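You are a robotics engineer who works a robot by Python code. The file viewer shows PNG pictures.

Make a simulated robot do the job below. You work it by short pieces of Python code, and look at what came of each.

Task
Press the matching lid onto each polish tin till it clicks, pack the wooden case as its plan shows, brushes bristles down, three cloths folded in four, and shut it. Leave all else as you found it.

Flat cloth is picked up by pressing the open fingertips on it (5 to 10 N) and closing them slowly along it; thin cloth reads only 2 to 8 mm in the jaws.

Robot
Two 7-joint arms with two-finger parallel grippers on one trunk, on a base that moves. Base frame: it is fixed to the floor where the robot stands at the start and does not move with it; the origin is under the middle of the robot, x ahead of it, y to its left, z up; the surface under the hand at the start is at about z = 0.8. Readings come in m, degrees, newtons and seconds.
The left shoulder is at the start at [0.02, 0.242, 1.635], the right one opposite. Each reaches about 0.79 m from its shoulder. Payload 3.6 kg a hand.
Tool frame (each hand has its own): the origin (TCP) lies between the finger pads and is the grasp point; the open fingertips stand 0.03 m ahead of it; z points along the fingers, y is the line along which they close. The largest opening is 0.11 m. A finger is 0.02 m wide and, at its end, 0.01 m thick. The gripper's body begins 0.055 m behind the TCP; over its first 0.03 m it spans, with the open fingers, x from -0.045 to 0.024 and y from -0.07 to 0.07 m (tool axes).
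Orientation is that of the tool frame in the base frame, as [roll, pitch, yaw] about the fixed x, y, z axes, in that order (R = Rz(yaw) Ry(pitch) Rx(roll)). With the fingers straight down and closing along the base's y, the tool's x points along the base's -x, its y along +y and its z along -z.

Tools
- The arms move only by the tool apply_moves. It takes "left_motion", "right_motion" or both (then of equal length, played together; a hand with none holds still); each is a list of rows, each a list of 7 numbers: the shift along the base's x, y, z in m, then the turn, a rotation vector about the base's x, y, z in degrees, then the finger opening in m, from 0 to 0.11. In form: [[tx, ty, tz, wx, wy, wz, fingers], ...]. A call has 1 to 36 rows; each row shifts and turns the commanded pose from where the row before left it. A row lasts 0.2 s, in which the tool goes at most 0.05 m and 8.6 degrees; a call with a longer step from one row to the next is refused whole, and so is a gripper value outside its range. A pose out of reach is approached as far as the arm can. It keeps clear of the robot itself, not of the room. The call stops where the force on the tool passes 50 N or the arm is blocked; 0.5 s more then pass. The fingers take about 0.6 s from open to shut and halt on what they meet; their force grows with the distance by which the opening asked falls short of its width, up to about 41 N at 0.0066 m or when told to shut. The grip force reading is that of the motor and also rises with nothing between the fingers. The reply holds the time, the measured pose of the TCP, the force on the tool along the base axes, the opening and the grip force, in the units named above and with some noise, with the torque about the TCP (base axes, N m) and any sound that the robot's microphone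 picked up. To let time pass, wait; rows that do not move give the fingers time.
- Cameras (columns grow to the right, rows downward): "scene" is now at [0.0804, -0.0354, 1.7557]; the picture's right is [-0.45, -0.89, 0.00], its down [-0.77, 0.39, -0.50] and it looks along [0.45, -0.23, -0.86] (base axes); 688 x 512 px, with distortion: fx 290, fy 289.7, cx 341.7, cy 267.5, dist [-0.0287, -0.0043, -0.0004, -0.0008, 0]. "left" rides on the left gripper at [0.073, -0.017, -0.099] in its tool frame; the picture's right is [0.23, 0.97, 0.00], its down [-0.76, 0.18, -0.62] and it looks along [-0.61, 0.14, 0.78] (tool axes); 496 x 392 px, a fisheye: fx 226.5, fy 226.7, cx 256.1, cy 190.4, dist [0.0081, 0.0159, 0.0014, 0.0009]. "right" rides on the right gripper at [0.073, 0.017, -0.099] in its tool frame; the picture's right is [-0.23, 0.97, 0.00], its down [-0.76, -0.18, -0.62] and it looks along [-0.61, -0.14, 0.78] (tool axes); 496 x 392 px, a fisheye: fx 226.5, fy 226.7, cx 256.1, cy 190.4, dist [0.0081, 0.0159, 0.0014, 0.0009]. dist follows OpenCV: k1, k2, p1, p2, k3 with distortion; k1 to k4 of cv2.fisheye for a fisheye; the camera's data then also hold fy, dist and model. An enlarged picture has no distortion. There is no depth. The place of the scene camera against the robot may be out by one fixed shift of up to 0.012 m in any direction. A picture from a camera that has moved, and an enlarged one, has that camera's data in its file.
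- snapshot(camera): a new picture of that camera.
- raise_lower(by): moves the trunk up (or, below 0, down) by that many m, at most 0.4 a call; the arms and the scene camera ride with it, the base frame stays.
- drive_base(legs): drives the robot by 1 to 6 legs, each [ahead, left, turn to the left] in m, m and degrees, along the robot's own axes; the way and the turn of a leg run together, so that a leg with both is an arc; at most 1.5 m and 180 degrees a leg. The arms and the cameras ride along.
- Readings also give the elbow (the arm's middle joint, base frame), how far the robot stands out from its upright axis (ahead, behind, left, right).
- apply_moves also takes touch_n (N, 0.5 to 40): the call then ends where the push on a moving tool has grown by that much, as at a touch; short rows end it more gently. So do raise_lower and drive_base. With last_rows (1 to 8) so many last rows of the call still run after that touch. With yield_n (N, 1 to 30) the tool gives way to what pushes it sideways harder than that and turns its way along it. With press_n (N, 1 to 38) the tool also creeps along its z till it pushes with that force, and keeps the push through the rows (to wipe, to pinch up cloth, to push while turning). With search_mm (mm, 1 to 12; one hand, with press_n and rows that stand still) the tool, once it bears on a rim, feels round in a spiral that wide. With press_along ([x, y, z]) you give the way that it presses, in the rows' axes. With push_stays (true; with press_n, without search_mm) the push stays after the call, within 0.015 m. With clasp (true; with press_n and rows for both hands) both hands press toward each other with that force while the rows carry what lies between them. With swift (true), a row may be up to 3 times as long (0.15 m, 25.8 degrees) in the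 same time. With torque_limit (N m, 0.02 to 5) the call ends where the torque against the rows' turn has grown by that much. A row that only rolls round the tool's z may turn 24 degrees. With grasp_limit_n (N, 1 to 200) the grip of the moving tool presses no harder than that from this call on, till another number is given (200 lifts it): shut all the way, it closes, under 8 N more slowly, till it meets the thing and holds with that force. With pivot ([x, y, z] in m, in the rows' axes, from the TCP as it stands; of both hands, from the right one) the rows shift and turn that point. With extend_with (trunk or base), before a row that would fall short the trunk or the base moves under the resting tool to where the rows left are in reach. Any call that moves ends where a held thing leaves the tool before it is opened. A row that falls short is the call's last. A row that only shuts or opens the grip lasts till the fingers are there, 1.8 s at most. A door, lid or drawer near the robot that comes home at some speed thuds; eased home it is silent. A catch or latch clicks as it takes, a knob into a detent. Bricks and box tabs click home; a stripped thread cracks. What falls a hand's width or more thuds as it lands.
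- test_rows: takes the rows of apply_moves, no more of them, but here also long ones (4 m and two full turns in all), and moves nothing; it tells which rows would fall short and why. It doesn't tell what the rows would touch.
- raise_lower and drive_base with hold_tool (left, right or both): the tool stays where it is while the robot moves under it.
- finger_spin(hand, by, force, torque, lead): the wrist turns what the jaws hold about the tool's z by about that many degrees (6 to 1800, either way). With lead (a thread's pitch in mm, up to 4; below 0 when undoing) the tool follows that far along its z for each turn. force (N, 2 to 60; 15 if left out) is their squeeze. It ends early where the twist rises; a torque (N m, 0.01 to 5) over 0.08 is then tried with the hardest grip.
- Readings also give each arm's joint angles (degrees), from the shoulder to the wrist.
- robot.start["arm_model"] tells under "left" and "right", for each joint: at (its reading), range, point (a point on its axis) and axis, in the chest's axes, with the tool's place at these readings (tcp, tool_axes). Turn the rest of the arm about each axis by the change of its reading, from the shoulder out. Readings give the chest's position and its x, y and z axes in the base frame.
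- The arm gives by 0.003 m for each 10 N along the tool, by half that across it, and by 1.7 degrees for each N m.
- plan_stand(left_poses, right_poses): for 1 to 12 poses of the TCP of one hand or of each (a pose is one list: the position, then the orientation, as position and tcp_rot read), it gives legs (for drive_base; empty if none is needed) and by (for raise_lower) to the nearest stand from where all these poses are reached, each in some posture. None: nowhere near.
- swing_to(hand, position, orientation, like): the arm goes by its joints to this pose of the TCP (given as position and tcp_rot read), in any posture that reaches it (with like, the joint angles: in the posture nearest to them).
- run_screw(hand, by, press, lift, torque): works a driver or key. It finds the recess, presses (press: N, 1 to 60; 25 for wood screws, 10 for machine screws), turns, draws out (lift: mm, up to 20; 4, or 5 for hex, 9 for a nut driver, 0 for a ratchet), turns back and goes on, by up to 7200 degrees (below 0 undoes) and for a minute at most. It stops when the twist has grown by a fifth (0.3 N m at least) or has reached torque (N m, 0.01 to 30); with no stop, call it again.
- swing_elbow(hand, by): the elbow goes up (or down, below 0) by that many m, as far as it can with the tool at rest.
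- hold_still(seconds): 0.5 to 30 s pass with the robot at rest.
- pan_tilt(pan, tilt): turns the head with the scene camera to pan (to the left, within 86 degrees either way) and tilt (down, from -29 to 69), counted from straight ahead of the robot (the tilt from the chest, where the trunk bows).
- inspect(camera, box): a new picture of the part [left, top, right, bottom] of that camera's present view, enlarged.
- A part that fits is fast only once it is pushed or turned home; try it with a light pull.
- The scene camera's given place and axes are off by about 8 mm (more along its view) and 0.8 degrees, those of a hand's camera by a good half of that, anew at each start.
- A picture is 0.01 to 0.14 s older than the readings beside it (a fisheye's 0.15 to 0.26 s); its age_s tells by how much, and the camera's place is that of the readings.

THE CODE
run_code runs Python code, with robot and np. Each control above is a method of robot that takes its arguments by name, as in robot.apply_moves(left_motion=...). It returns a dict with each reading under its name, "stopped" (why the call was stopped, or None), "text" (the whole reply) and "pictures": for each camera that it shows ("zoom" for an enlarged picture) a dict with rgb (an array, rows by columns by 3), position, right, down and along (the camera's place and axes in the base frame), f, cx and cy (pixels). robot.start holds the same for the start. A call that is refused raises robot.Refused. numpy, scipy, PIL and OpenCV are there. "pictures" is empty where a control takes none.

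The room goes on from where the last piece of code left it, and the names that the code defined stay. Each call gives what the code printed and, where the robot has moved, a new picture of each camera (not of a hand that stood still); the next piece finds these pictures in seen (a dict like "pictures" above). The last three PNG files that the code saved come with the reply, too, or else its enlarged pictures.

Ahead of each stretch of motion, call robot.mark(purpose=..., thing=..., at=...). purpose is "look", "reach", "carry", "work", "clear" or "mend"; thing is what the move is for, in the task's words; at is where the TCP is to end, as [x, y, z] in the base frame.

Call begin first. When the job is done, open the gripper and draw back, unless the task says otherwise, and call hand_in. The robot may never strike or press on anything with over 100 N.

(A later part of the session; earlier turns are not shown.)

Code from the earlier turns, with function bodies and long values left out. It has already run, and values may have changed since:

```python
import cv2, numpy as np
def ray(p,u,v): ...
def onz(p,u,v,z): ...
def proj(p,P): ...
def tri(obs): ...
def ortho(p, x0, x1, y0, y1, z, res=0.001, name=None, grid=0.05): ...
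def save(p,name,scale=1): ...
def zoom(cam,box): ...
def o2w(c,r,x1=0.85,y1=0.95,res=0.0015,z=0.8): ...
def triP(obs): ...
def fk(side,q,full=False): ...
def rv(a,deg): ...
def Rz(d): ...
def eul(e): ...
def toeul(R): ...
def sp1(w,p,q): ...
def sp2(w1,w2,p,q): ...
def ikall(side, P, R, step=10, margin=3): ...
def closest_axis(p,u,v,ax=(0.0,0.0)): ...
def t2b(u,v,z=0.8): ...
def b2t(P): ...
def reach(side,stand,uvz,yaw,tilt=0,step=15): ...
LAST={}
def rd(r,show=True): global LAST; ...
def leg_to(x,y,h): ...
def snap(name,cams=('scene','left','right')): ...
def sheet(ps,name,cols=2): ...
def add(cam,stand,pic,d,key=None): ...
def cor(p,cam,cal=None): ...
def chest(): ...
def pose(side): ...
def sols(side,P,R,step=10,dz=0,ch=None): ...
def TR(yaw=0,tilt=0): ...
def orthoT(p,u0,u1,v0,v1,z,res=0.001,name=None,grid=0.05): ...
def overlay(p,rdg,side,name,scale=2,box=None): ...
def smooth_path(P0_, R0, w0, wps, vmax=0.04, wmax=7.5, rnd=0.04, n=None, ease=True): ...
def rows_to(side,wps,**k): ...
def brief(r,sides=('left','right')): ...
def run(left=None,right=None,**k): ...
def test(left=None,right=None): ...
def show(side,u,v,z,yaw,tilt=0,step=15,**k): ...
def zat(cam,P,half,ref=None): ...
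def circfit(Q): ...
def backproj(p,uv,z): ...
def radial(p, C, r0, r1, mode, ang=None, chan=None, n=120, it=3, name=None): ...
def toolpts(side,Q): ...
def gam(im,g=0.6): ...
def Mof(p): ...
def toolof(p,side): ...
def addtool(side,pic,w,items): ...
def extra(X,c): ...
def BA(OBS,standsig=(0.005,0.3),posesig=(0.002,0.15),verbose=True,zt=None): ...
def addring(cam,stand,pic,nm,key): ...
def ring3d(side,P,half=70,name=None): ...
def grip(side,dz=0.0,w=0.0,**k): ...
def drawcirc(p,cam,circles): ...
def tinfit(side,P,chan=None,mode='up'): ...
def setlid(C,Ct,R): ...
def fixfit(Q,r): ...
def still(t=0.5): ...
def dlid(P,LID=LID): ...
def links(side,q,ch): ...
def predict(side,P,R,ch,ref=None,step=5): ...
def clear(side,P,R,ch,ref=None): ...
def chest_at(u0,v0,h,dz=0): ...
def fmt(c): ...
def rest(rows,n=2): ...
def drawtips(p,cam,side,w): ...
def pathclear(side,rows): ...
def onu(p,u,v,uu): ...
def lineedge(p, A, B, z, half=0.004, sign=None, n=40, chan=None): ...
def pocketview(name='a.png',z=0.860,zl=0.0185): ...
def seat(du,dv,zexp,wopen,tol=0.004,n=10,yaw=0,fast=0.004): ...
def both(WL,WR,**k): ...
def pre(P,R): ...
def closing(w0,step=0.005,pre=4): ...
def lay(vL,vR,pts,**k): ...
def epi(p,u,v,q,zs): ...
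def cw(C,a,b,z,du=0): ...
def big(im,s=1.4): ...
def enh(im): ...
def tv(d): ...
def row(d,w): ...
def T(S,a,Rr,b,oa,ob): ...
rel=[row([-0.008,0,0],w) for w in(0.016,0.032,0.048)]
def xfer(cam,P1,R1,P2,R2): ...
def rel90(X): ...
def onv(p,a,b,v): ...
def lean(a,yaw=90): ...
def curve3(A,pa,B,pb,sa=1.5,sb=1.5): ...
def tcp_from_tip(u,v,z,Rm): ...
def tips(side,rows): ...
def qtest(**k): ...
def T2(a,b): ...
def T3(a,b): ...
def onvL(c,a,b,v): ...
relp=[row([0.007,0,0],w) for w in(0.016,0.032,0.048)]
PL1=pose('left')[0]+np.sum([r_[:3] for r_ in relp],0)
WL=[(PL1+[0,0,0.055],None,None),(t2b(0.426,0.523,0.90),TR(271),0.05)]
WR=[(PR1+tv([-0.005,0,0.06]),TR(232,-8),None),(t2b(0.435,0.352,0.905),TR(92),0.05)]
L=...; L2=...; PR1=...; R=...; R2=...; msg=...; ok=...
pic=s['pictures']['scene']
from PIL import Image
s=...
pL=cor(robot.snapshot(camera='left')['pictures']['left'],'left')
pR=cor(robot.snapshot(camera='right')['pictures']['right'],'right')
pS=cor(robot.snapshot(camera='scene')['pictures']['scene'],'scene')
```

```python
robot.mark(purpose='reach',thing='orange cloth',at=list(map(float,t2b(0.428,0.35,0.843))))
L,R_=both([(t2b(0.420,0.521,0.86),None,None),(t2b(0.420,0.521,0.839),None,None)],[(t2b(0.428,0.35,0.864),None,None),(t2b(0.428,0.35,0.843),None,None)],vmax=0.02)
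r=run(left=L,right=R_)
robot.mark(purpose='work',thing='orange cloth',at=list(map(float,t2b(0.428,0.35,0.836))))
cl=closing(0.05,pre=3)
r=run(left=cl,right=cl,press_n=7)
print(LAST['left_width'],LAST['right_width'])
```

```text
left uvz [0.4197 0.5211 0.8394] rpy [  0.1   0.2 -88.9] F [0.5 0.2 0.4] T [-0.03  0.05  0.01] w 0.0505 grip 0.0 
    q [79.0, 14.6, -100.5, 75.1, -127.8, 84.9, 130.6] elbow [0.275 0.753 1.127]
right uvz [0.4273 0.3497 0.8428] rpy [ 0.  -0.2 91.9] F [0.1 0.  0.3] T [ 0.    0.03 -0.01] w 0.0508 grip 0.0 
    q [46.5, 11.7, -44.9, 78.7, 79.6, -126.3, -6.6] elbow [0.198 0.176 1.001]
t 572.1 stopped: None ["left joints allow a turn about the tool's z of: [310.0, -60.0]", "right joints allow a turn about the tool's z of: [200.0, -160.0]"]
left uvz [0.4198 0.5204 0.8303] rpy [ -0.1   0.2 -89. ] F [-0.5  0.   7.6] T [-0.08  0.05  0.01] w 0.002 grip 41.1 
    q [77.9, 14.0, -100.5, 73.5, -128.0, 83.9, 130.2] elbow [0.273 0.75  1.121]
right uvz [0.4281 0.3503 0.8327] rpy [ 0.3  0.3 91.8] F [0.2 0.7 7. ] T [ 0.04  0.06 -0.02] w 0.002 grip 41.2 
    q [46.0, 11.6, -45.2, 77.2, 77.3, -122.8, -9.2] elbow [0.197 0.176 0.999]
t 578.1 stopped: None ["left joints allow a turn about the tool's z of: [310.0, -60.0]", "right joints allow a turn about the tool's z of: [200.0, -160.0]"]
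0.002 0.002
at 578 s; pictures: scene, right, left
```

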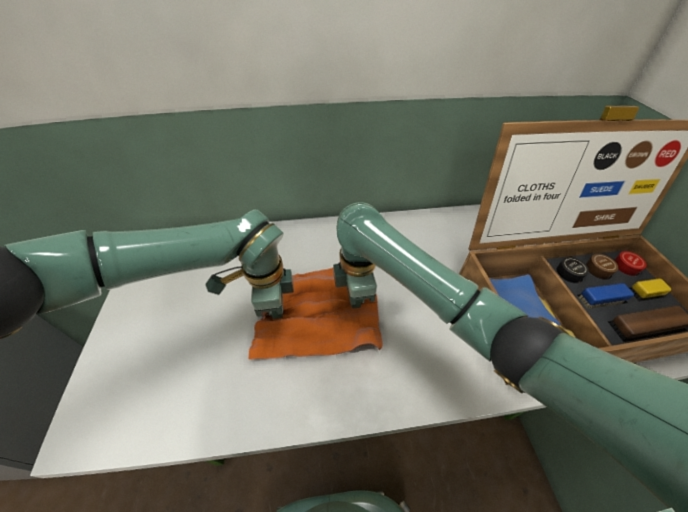

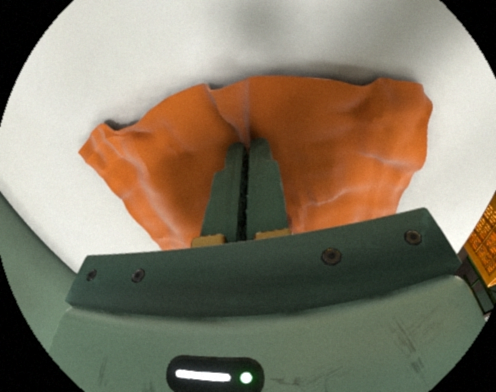

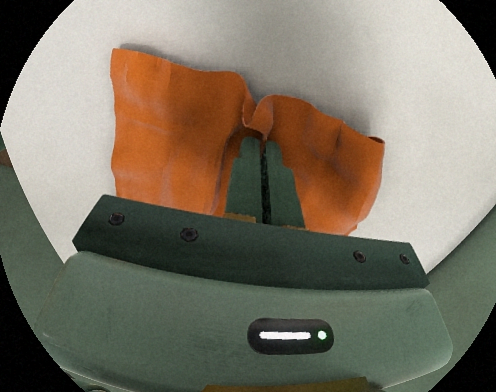

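```python
robot.mark(purpose='work',thing='orange cloth',at=list(map(float,t2b(0.429,0.349,0.986))))
L,R_=both([(t2b(0.421,0.521,0.87),None,None),(t2b(0.425,0.5225,0.982),None,None)],[(t2b(0.428,0.35,0.874),None,None),(t2b(0.429,0.349,0.986),None,None)],vmax=0.018)
r=run(left=rest(L,2),right=rest(R_,2))
z=zoom('scene',[220,190,420,390]);save(z,'/tmp/z.png')
```

```text
left uvz [0.4258 0.5224 0.9785] rpy [  0.    0.1 -89. ] F [ 0.2 -1.2  0.5] T [-0.08  0.01  0.  ] w 0.002 grip 40.2 
    q [94.1, 18.6, -96.8, 85.4, -121.9, 98.6, 127.8] elbow [0.286 0.774 1.209]
right uvz [0.4287 0.3488 0.9829] rpy [-0.  -0.2 91.9] F [ 0.2  1.5 -0.2] T [ 0.03  0.06 -0.01] w 0.002 grip 41.2 
    q [67.2, 20.3, -56.9, 89.7, 115.3, -141.1, 19.2] elbow [0.254 0.133 1.092]
t 580.8 stopped: None ["left joints allow a turn about the tool's z of: [300.0, -60.0]", "right joints allow a turn about the tool's z of: [170.0, -200.0]"]
at 581 s; pictures: scene, right, left, z.png
```

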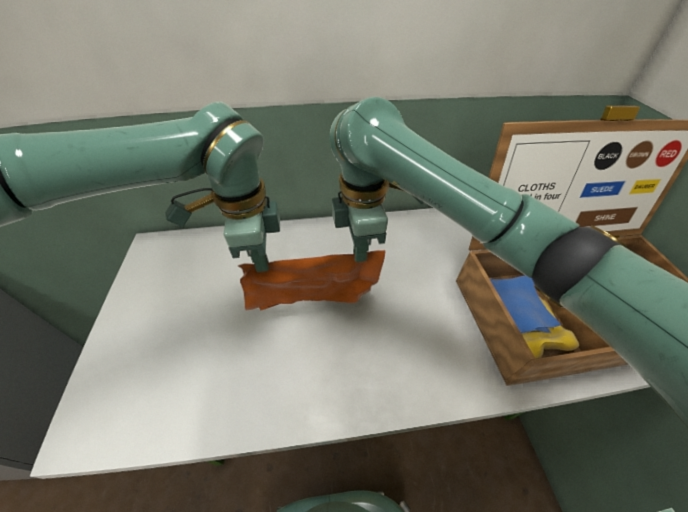

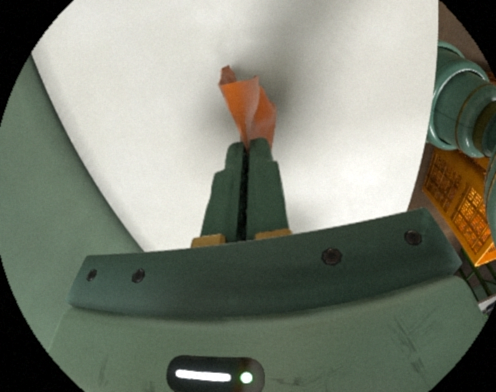

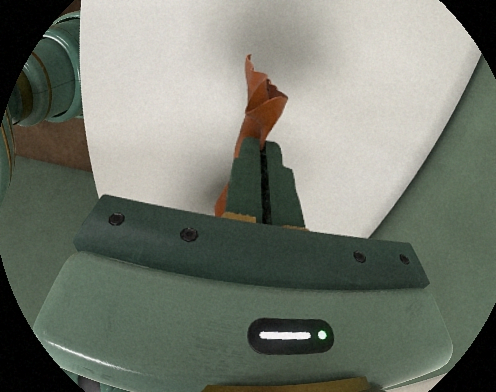

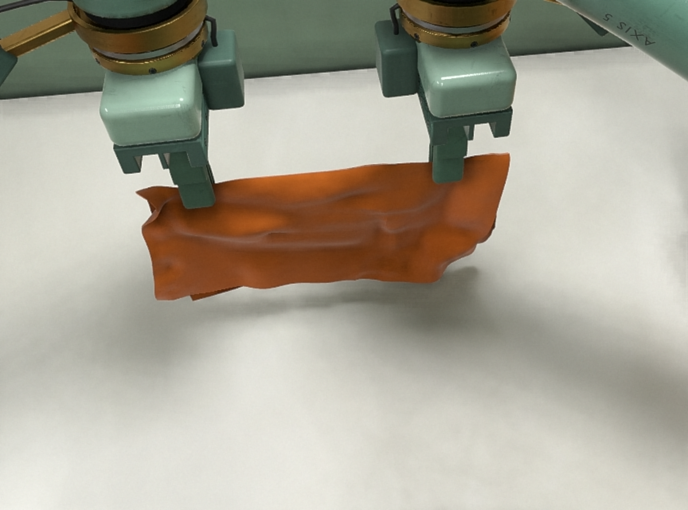

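```python
z1=zoom('left',[190,30,330,170]);z2=zoom('right',[180,40,320,180]);z3=zoom('scene',[232,235,392,325])
sheet([z1,z2],'/tmp/a.png');save(z3,'/tmp/b.png',1.5)
```

```text
at 582 s; pictures: a.png, b.png
```

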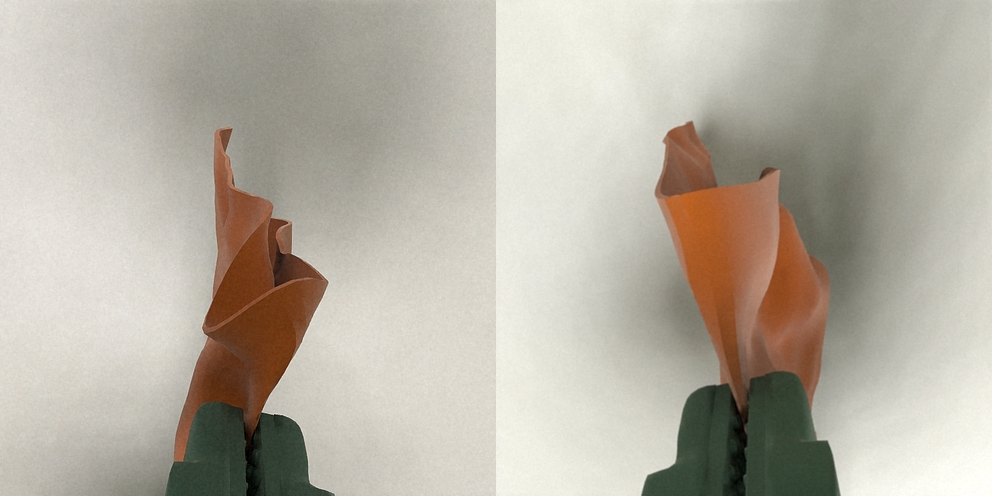

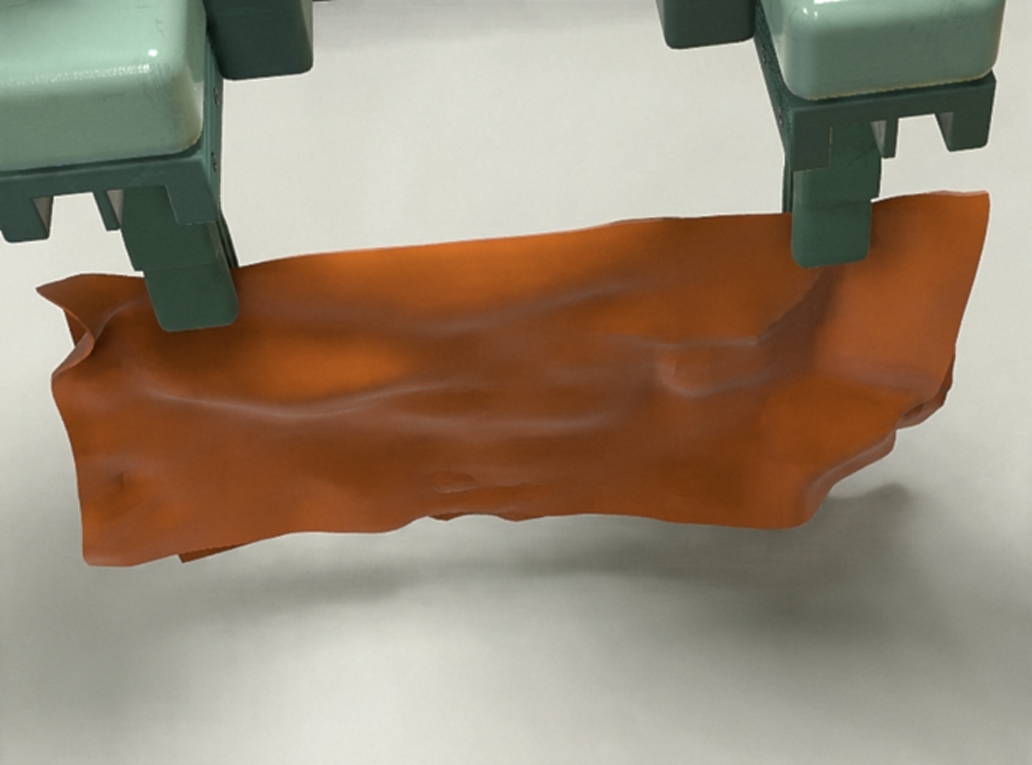

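```python
robot.mark(purpose='work',thing='orange cloth',at=list(map(float,t2b(0.274,0.349,0.849))))
L,R_=lay(0.5225,0.349,[(0.458,0.970),(0.44,0.949),(0.39,0.93),(0.345,0.90),(0.30,0.866),(0.27,0.845)],vmax=0.02,rnd=0.02)
print(len(L), qtest(left=L,right=R_) if True else '')
r=run(left=rest(L,1),right=rest(R_,1))
z=zoom('scene',[220,260,420,430]);save(z,'/tmp/z.png')
```

```text
15 (True, 'TEST: every row is in reach\n')
left uvz [0.2697 0.523  0.8457] rpy [  0.    0.3 -88.9] F [ 0.3 -1.   0.9] T [-0.06 -0.    0.  ] w 0.002 grip 41.2 
    q [76.6, 23.7, -105.0, 111.5, -143.2, 90.8, 157.5] elbow [0.259 0.802 1.116]
right uvz [0.2736 0.3493 0.8491] rpy [ 0.2 -0.1 91.9] F [0.4 1.3 0.1] T [ 0.01  0.07 -0.01] w 0.002 grip 40.9 
    q [38.4, 28.2, -60.5, 116.1, 90.5, -131.7, 24.0] elbow [0.147 0.094 0.989]
t 585.9 stopped: None ["left joints allow a turn about the tool's z of: [360.0, -30.0]", "right joints allow a turn about the tool's z of: [140.0, -190.0]"]
at 586 s; pictures: scene, right, left, z.png
```

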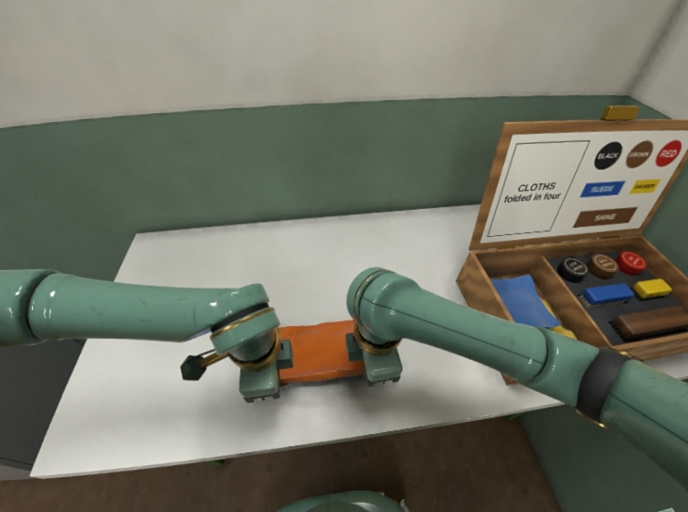

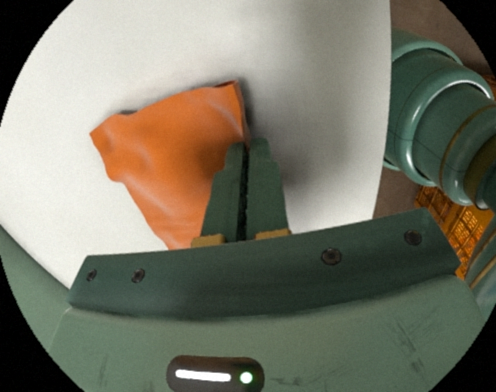

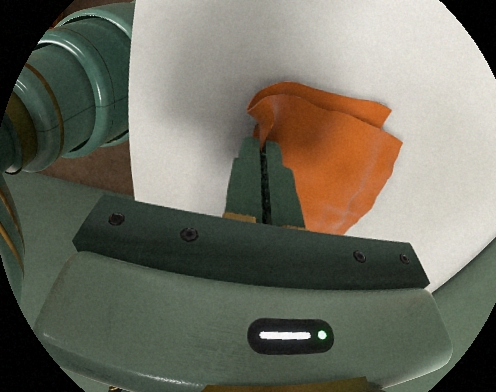

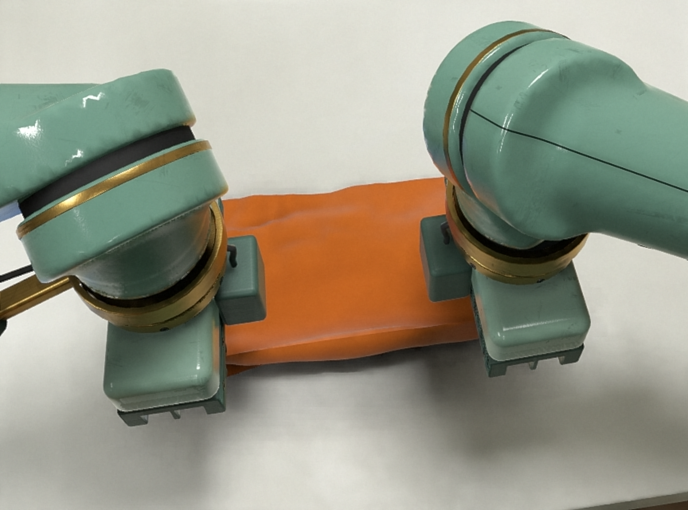

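```python
z1=zoom('left',[230,50,420,240]);z2=zoom('right',[80,60,270,250])
sheet([z1,z2],'/tmp/a.png')
pL=cor(robot.snapshot(camera='left')['pictures']['left'],'left')
pR=cor(robot.snapshot(camera='right')['pictures']['right'],'right')
a=orthoT(pL,0.22,0.48,0.40,0.62,0.805,0.0005,'/tmp/b.png',0.05)
b=orthoT(pR,0.22,0.48,0.26,0.48,0.805,0.0005,'/tmp/c.png',0.05)
```

```text
at 586 s; pictures: a.png, b.png, c.png
```

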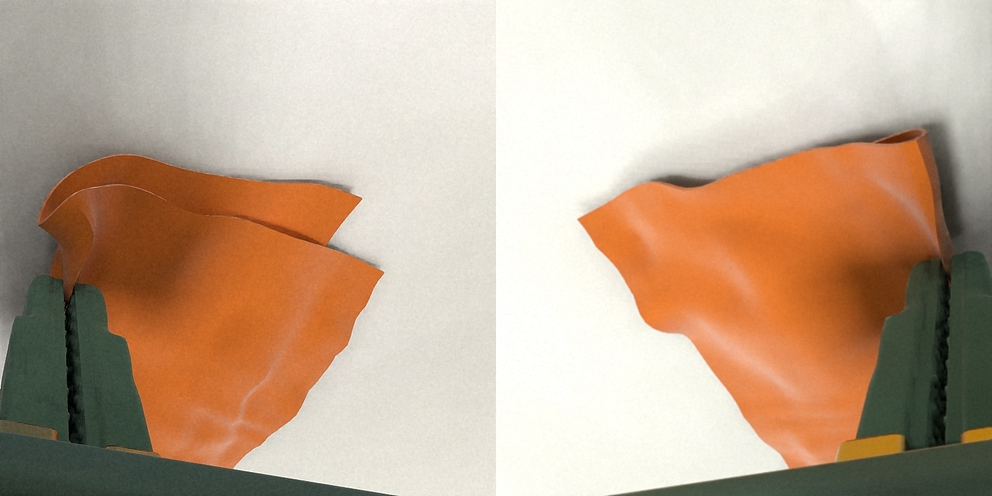

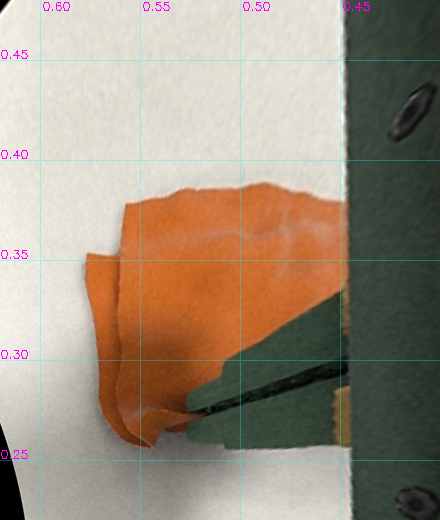

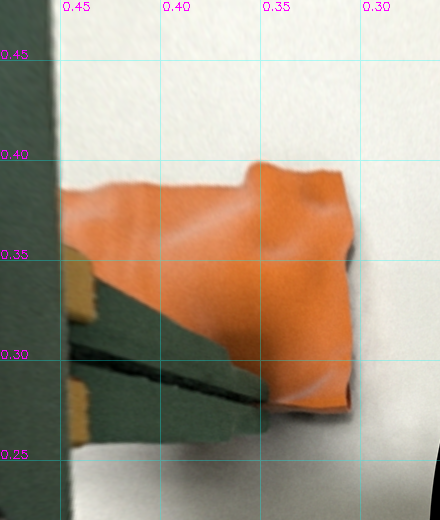

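```python
robot.mark(purpose='clear',thing='orange cloth',at=list(map(float,t2b(0.32,0.44,0.925))))
r=run(left=rel,right=rel)
L,R_=both([(t2b(0.243,0.523,0.885),None,None),(t2b(0.27,0.56,0.94),None,None),(t2b(0.36,0.68,0.98),None,None)],
          [(t2b(0.247,0.349,0.889),None,None),(t2b(0.275,0.37,0.925),TR(120,0),None),(t2b(0.322,0.436,0.925),TR(178,0),0.054)],vmax=0.03,rnd=0.02)
print(len(L),qtest(left=L,right=R_))
```

```text
left uvz [0.2451 0.5226 0.8455] rpy [ -0.1  -0.2 -89. ] F [0.3 0.3 0.5] T [-0.03  0.03  0.02] w 0.0482 grip 0.1 
    q [75.8, 23.5, -106.2, 115.6, -146.2, 92.8, 161.3] elbow [0.258 0.801 1.112]
right uvz [0.2499 0.3483 0.8485] rpy [ 0.2 -0.2 91.8] F [0.2 0.  0.2] T [-0.01  0.04 -0.01] w 0.0482 grip 0.0 
    q [37.1, 29.8, -62.6, 120.4, 90.2, -132.2, 27.9] elbow [0.139 0.086 0.987]
t 587.1 stopped: None ["left joints allow a turn about the tool's z of: [360.0, -30.0]", "right joints allow a turn about the tool's z of: [140.0, -200.0]"]
15 (True, 'TEST: every row is in reach\n')
at 587 s; pictures: scene, right, left
```

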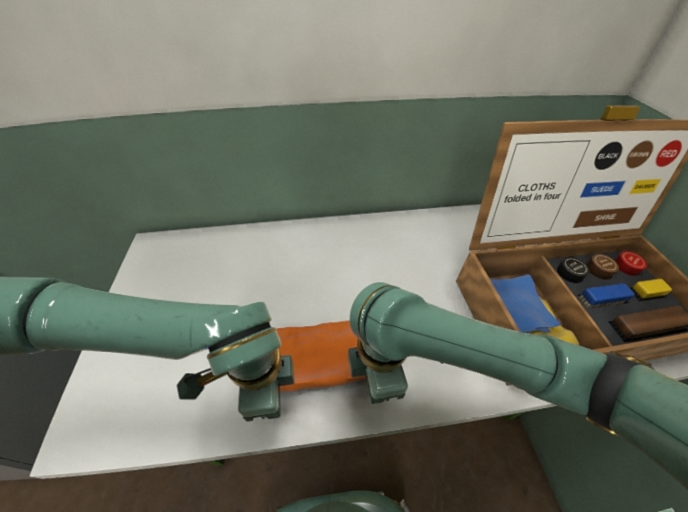

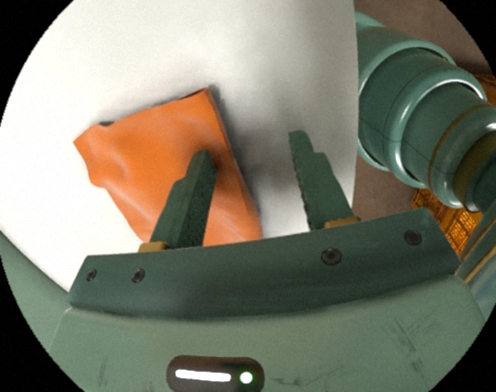

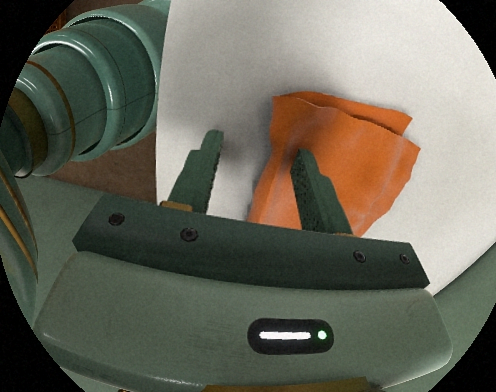

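```python
r=run(left=L,right=rest(R_,0) if False else R_)
pS=cor(robot.snapshot(camera='scene')['pictures']['scene'],'scene')
pR=cor(robot.snapshot(camera='right')['pictures']['right'],'right')
pL=cor(robot.snapshot(camera='left')['pictures']['left'],'left')
a=orthoT(pR,0.20,0.46,0.26,0.62,0.805,0.0005,'/tmp/a.png',0.05)
zS=cor(zoom('scene',[220,280,420,430]),'scene')
b=orthoT(zS,0.20,0.46,0.26,0.62,0.805,0.0005,'/tmp/b.png',0.05)
```

```text
left uvz [0.3599 0.6805 0.98  ] rpy [  0.1  -0.1 -89. ] F [0.3 0.3 0.3] T [-0.03  0.01  0.01] w 0.0482 grip 0.0 
    q [95.8, 49.5, -99.6, 112.5, -123.8, 97.1, 124.8] elbow [0.207 0.921 1.219]
right uvz [0.3218 0.4369 0.925 ] rpy [ -0.1   0.1 178.3] F [ 0.  -0.1  0.2] T [ 0.02  0.01 -0.01] w 0.0541 grip 0.0 
    q [57.7, 13.4, -66.5, 103.4, 107.8, -139.1, -48.9] elbow [0.232 0.172 1.041]
t 590.6 stopped: None ["left joints allow a turn about the tool's z of: [300.0, -50.0]", "right joints allow a turn about the tool's z of: [230.0, -130.0]"]
at 591 s; pictures: scene, right, left, a.png, b.png
```

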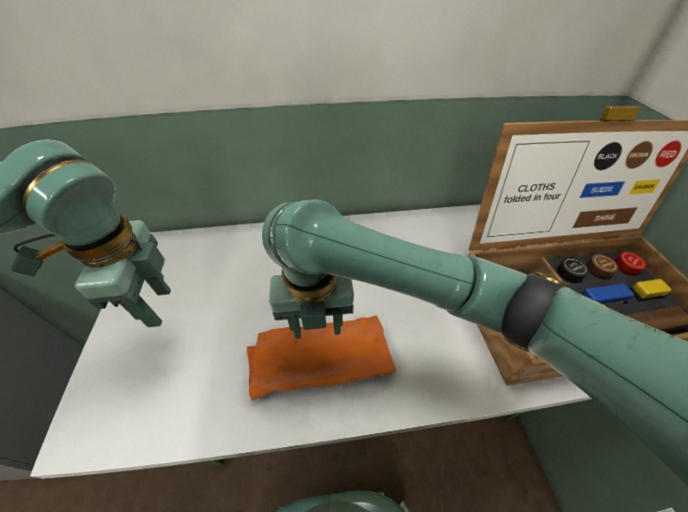

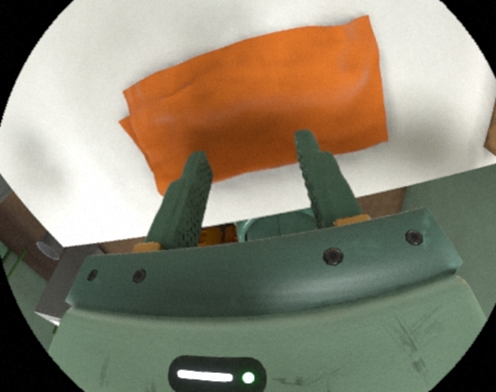

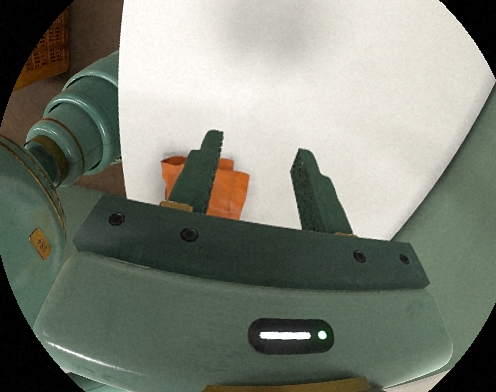

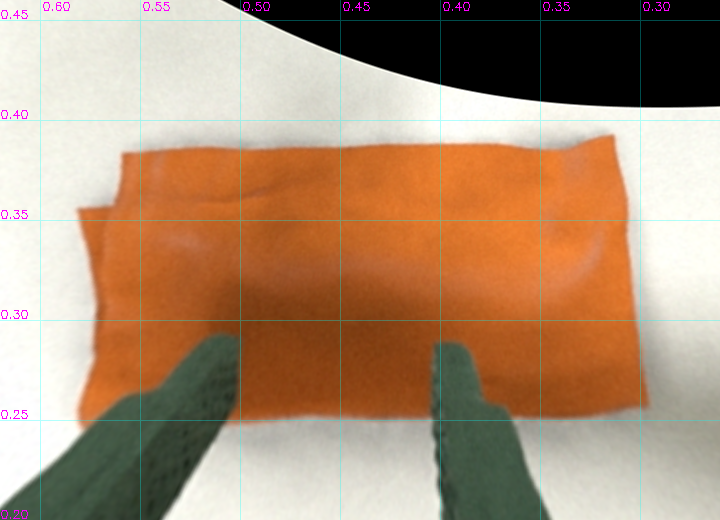

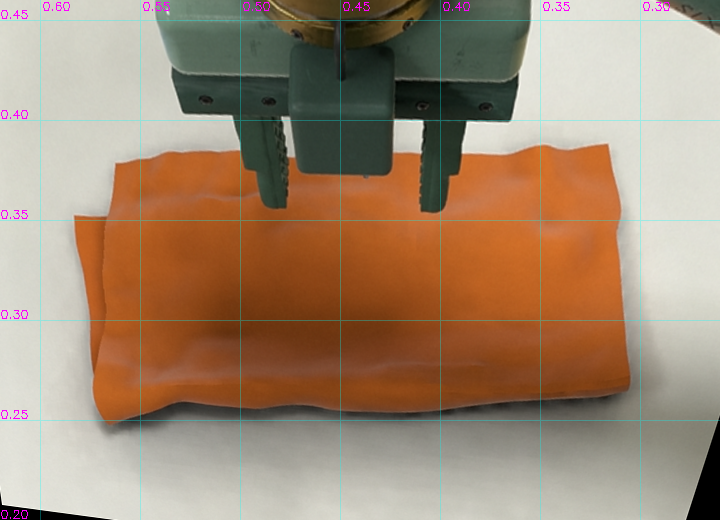

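```python
z1=zoom('left',[150,135,260,235]);z2=zoom('right',[105,60,215,200]);z3=zoom('right',[290,0,410,160]);z4=zoom('scene',[238,325,318,405]);z5=zoom('scene',[330,305,410,385])
sheet([gam(z1['rgb'],0.8) if False else z1,z2,z3],'/tmp/a.png',3)
sheet([z4,z5],'/tmp/b.png')
```

```text
at 591 s; pictures: a.png, b.png
```

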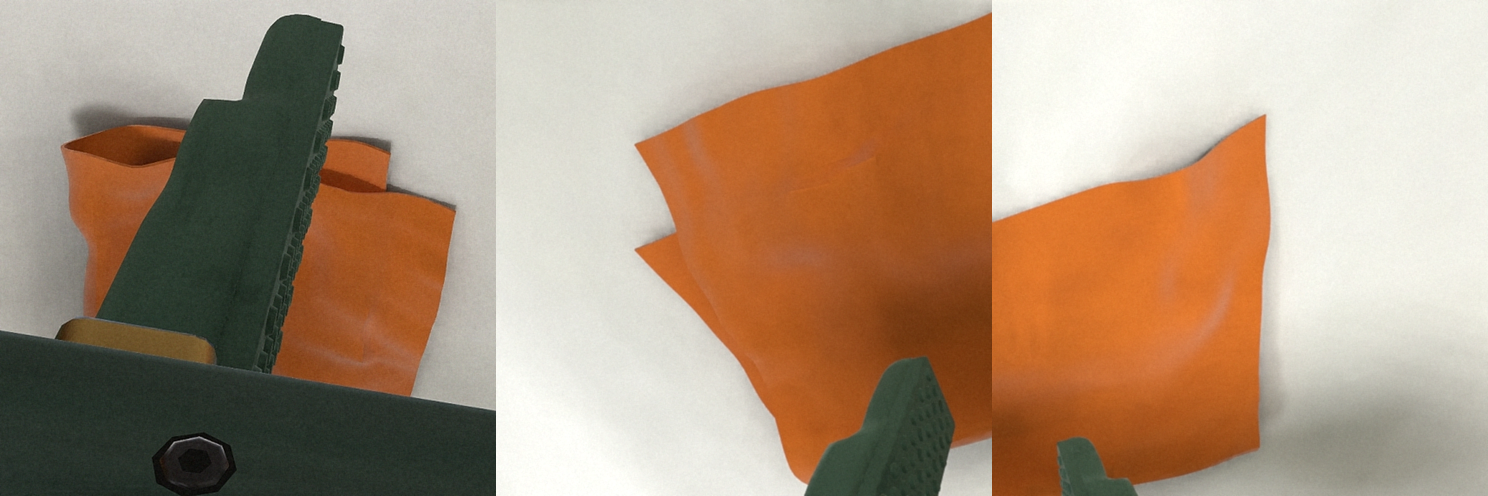

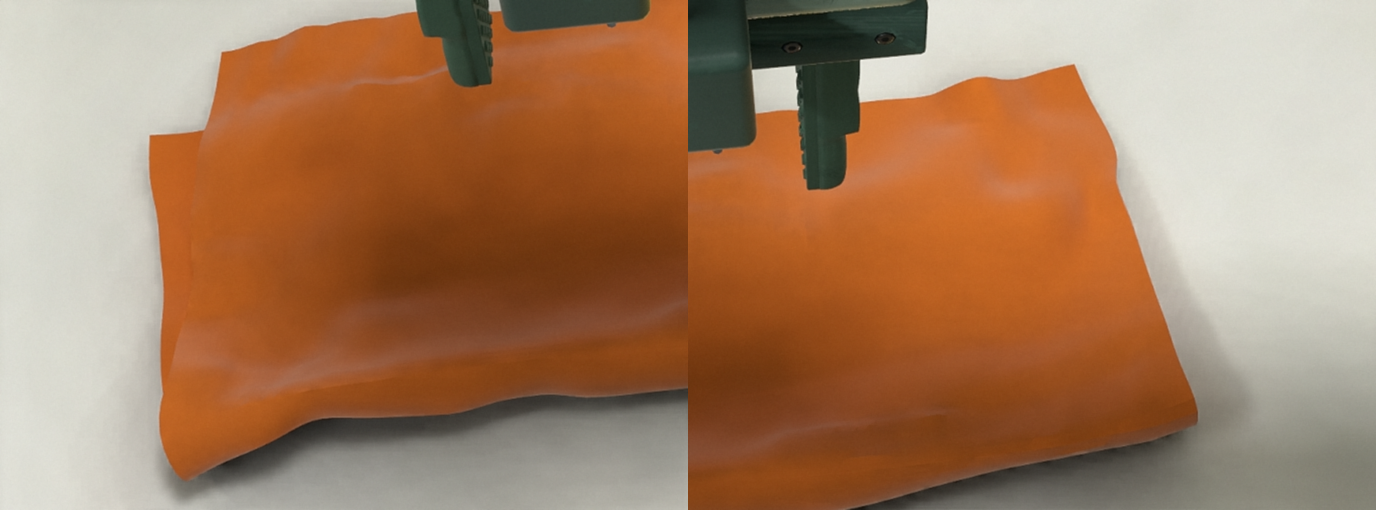

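```python
robot.mark(purpose='reach',thing='orange cloth',at=list(map(float,t2b(0.325,0.445,0.846))))
R_=rows_to('right',[(t2b(0.325,0.445,0.875),TR(179,0),None),(t2b(0.325,0.445,0.846),None,None)],vmax=0.02)
r=run(right=R_)
robot.mark(purpose='work',thing='orange cloth',at=list(map(float,t2b(0.325,0.445,0.835))))
r=run(right=closing(0.054,pre=4),press_n=8)
z=zoom('right',[170,40,330,200]);save(z,'/tmp/z.png')
```

```text
right uvz [0.3257 0.4443 0.8459] rpy [ -0.2   0.1 178.7] F [0.2 0.  0.3] T [-0.01  0.03 -0.01] w 0.0541 grip 0.0 
    q [45.9, 9.6, -62.9, 94.1, 86.8, -129.9, -65.9] elbow [0.192 0.192 0.993]
t 592.3 stopped: None ["right joints allow a turn about the tool's z of: [240.0, -100.0]"]
right uvz [0.3247 0.4451 0.8325] rpy [ -0.1  -0.3 179.1] F [-0.6  0.6  9.7] T [-0.02  0.04  0.  ] w 0.0056 grip 8.1 
    q [44.7, 9.5, -63.4, 92.6, 83.0, -126.5, -69.3] elbow [0.186 0.193 0.989]
t 601.7 stopped: None ["right joints allow a turn about the tool's z of: [240.0, -100.0]"]
at 602 s; pictures: scene, right, z.png
```

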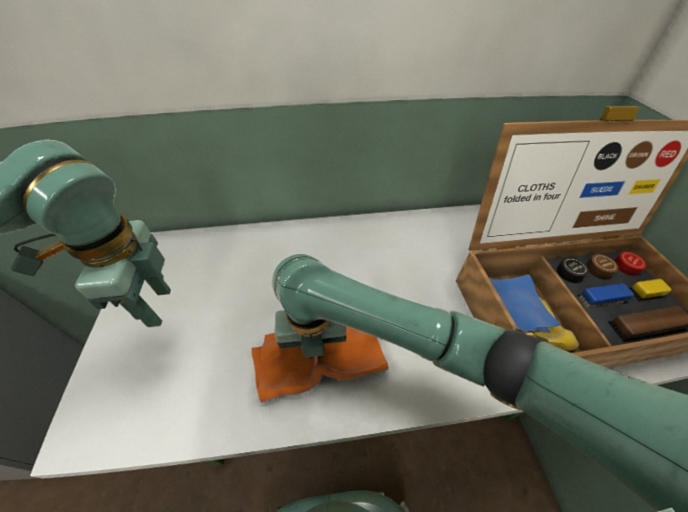

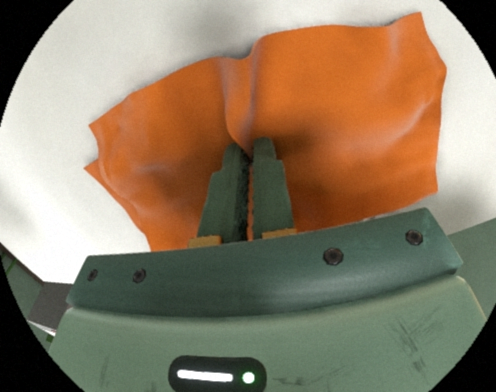

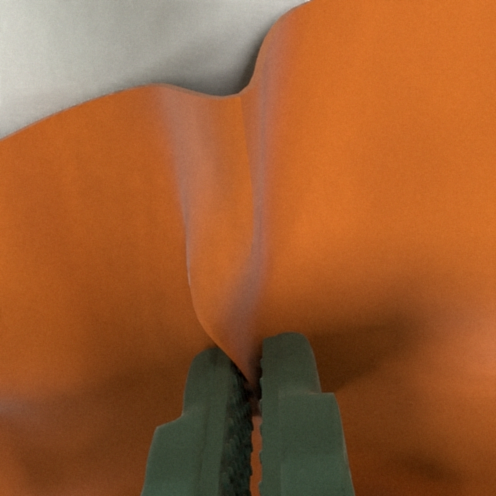

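```python
r=robot.hold_still(seconds=0.6);rd(r,False);print(r['text'][:900])
z=zoom('right',[190,70,310,190]);z2=zoom('scene',[265,325,365,405]);sheet([z,z2],'/tmp/z.png')
```

```text
clock: 602.3
left_position: [0.4798, 0.6017, 0.9798]
left_tcp_rot: [180.0, -0.1, 80.3]
left_ft_force: [0.2, 0.3, 0.6]
left_mean force: [0.22, 0.27, 0.64]
left_ft_torque: [-0.04, 0.02, 0.0]
left_width: 0.0482
left_finger_force: 0.1
left_joint angles: [95.8, 49.4, -99.6, 112.4, -123.8, 97.1, 124.7]
left_elbow: [0.374, 0.8661, 1.2178]
right_position: [0.4017, 0.377, 0.8326]
right_tcp_rot: [179.9, -0.3, -11.6]
right_ft_force: [-0.5, 0.7, 8.7]
right_mean force: [-0.44, 0.64, 8.77]
right_ft_torque: [-0.01, 0.03, -0.01]
right_width: 0.0056
right_finger_force: 7.8
right_joint angles: [44.7, 9.5, -63.4, 92.6, 83.1, -126.5, -69.3]
right_elbow: [0.219, 0.155, 0.989]
trunk travel left (down, up): [-0.341, 0.422]
robot x, y, heading: [0.0069, 0.4648, -10.4]
stands out: [0.5, 0.31, 0.53, 0.33]
chest position: [0.0487, 0.4589, 1.2275]
chest axes: [[0.9767, -0.1826, -0.1131], [0.1837, 0.983, -0.0002], [
at 602 s; pictures: scene, z.png
```

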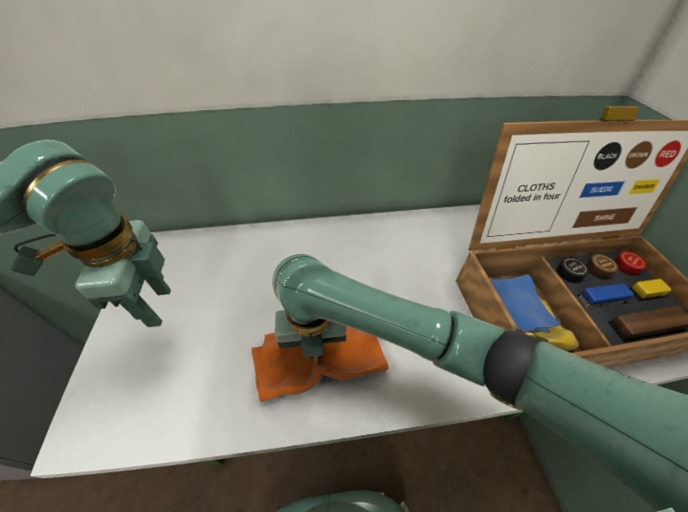

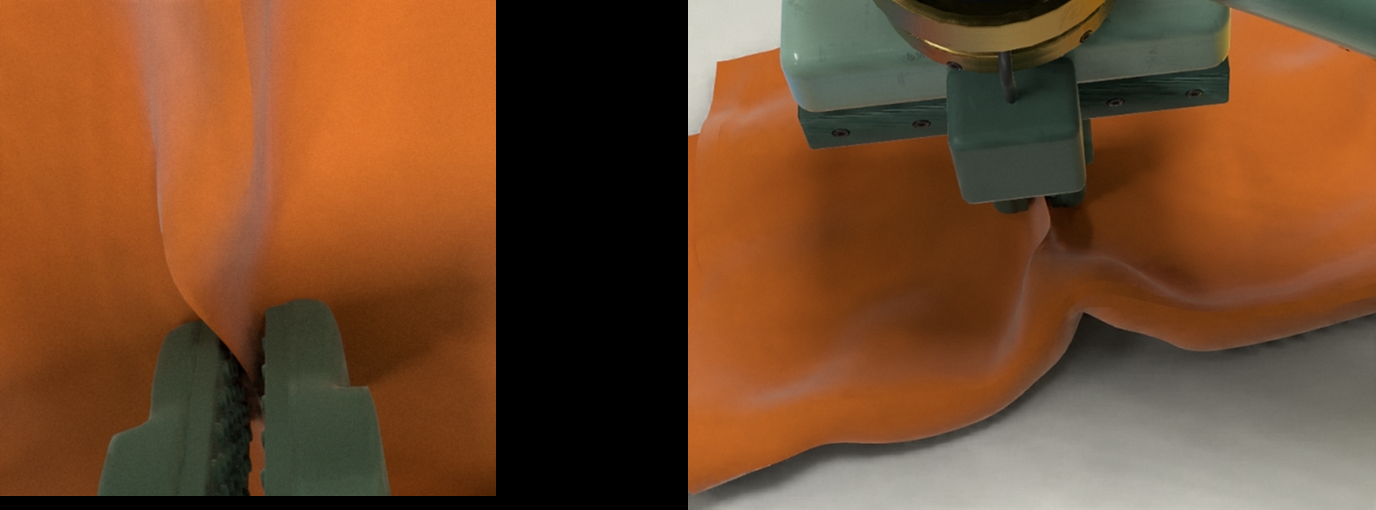

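```python
r=run(right=[[0,0,0,0,0,0,0.0]]*2)
print(LAST['right_width'],LAST['right_finger_force'])
```

```text
right uvz [0.3247 0.445  0.8326] rpy [ -0.1  -0.3 179.1] F [-0.7  0.5  8.7] T [0.01 0.02 0.  ] w 0.0056 grip 8.0 
    q [44.7, 9.5, -63.4, 92.6, 83.1, -126.5, -69.3] elbow [0.186 0.193 0.989]
t 602.8 stopped: None ["right joints allow a turn about the tool's z of: [240.0, -100.0]"]
0.0056 8.0
at 603 s; pictures: scene
```

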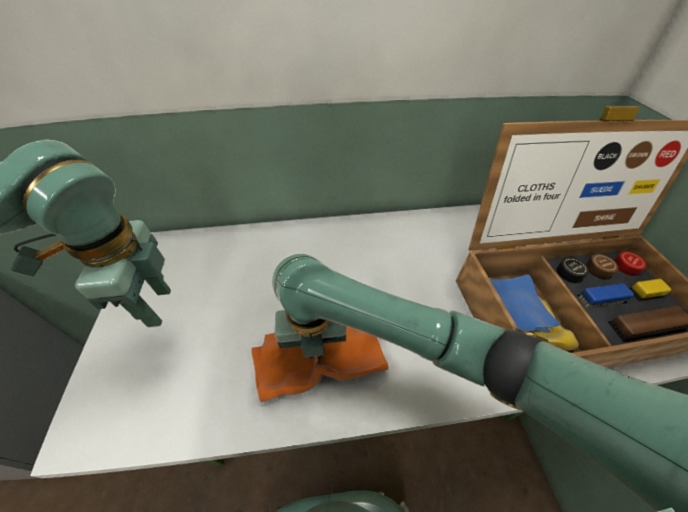

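```python
robot.mark(purpose='work',thing='orange cloth',at=list(map(float,t2b(0.325,0.445,0.865))))
R_=rows_to('right',[(t2b(0.325,0.445,0.862),None,0.0)],vmax=0.006)
r=run(right=R_,grasp_limit_n=200)
z=zoom('right',[150,30,350,230]);z2=zoom('scene',[245,305,395,415]);sheet([z,z2],'/tmp/z.png')
```

```text
right uvz [0.3248 0.4449 0.8584] rpy [ -0.2  -0.1 179. ] F [0.2 0.1 0. ] T [-0.01  0.04 -0.01] w 0.002 grip 40.1 
    q [47.7, 10.2, -63.8, 95.8, 89.9, -131.6, -63.3] elbow [0.198 0.189 0.999]
t 604.5 stopped: None ["right joints allow a turn about the tool's z of: [230.0, -100.0]"]
at 605 s; pictures: scene, right, z.png
```

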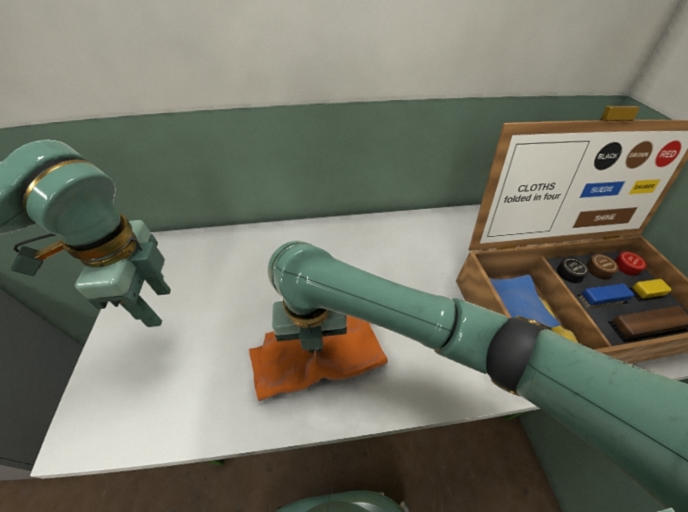

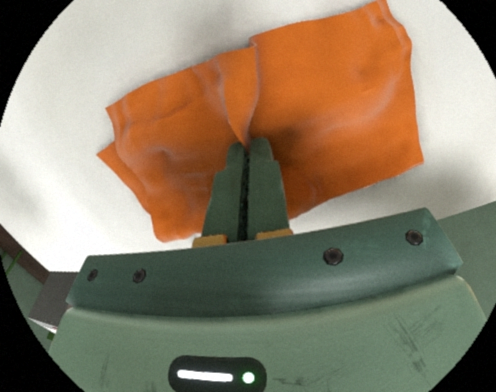

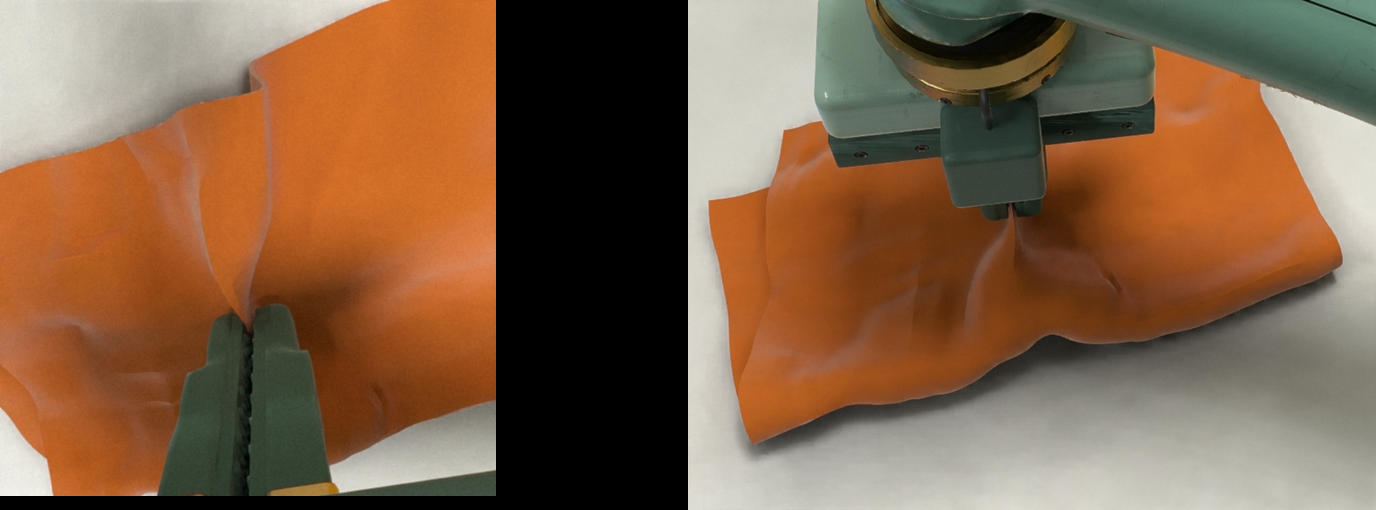

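```python
pR=cor(robot.snapshot(camera='right')['pictures']['right'],'right')
a=orthoT(pR,0.20,0.46,0.26,0.62,0.805,0.0005,'/tmp/a.png',0.05)
zS=cor(zoom('scene',[220,280,420,430]),'scene')
b=orthoT(zS,0.20,0.46,0.26,0.62,0.805,0.0005,'/tmp/b.png',0.05)
z1=zoom('left',[140,125,270,245]);save(z1,'/tmp/c.png',1.5)
```

```text
at 605 s; pictures: a.png, b.png, c.png
```

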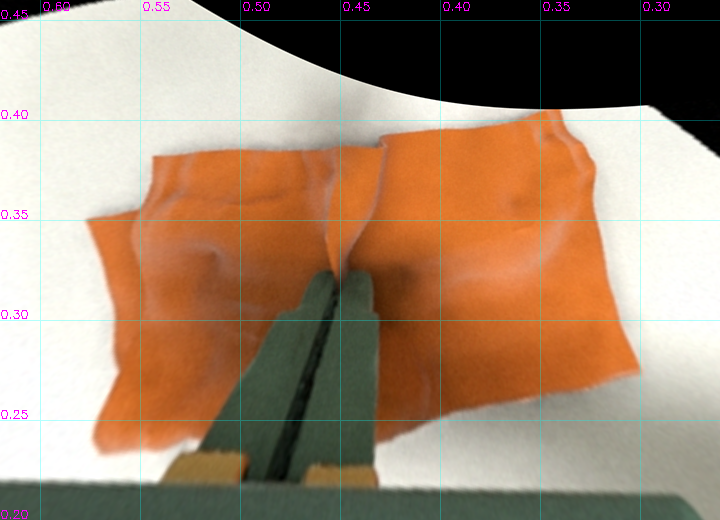

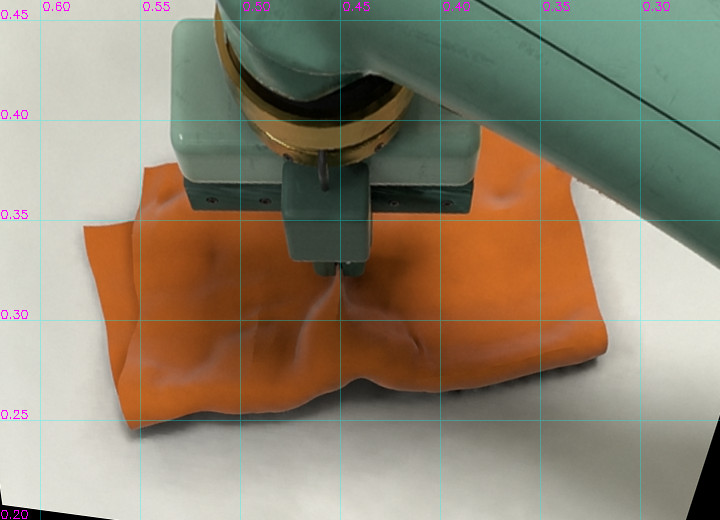

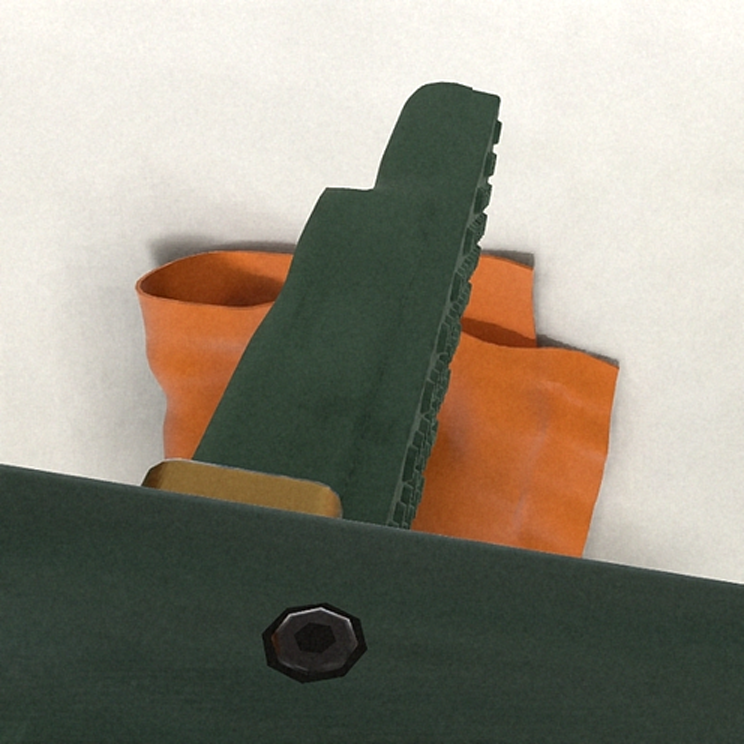

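```python
robot.mark(purpose='mend',thing='orange cloth',at=list(map(float,t2b(0.325,0.445,0.835))))
R_=rows_to('right',[(t2b(0.325,0.445,0.838),None,0.0)],vmax=0.008)
r=run(right=R_)
op=[[0,0,0,0,0,0,float(w)] for w in (0.0,0.014,0.022,0.030,0.038,0.046,0.054,0.062,0.070,0.070)]
r=run(right=op,press_n=2.5)
z=zoom('right',[150,30,350,230]);z2=zoom('scene',[245,305,395,415]);sheet([z,z2],'/tmp/z.png')
pR=cor(robot.snapshot(camera='right')['pictures']['right'],'right')
a=orthoT(pR,0.20,0.46,0.26,0.62,0.805,0.0005,'/tmp/a.png',0.05)
```

```text
right uvz [0.3249 0.4451 0.8391] rpy [ -0.2  -0.2 179. ] F [0.  0.  2.5] T [-0.    0.01  0.  ] w 0.002 grip 41.0 
    q [45.7, 9.8, -63.8, 93.4, 84.9, -127.6, -67.6] elbow [0.19  0.192 0.992]
t 605.6 stopped: None ["right joints allow a turn about the tool's z of: [250.0, -100.0]"]
right uvz [0.3248 0.4445 0.8328] rpy [  0.   0. 179.] F [ 0.8 -0.3  1.9] T [ 0.02  0.04 -0.01] w 0.07 grip 0.0 
    q [45.2, 9.8, -63.8, 92.6, 83.6, -126.1, -69.1] elbow [0.188 0.191 0.99 ]
t 609.4 stopped: None ["right joints allow a turn about the tool's z of: [250.0, -100.0]"]
at 609 s; pictures: scene, right, z.png, a.png
```

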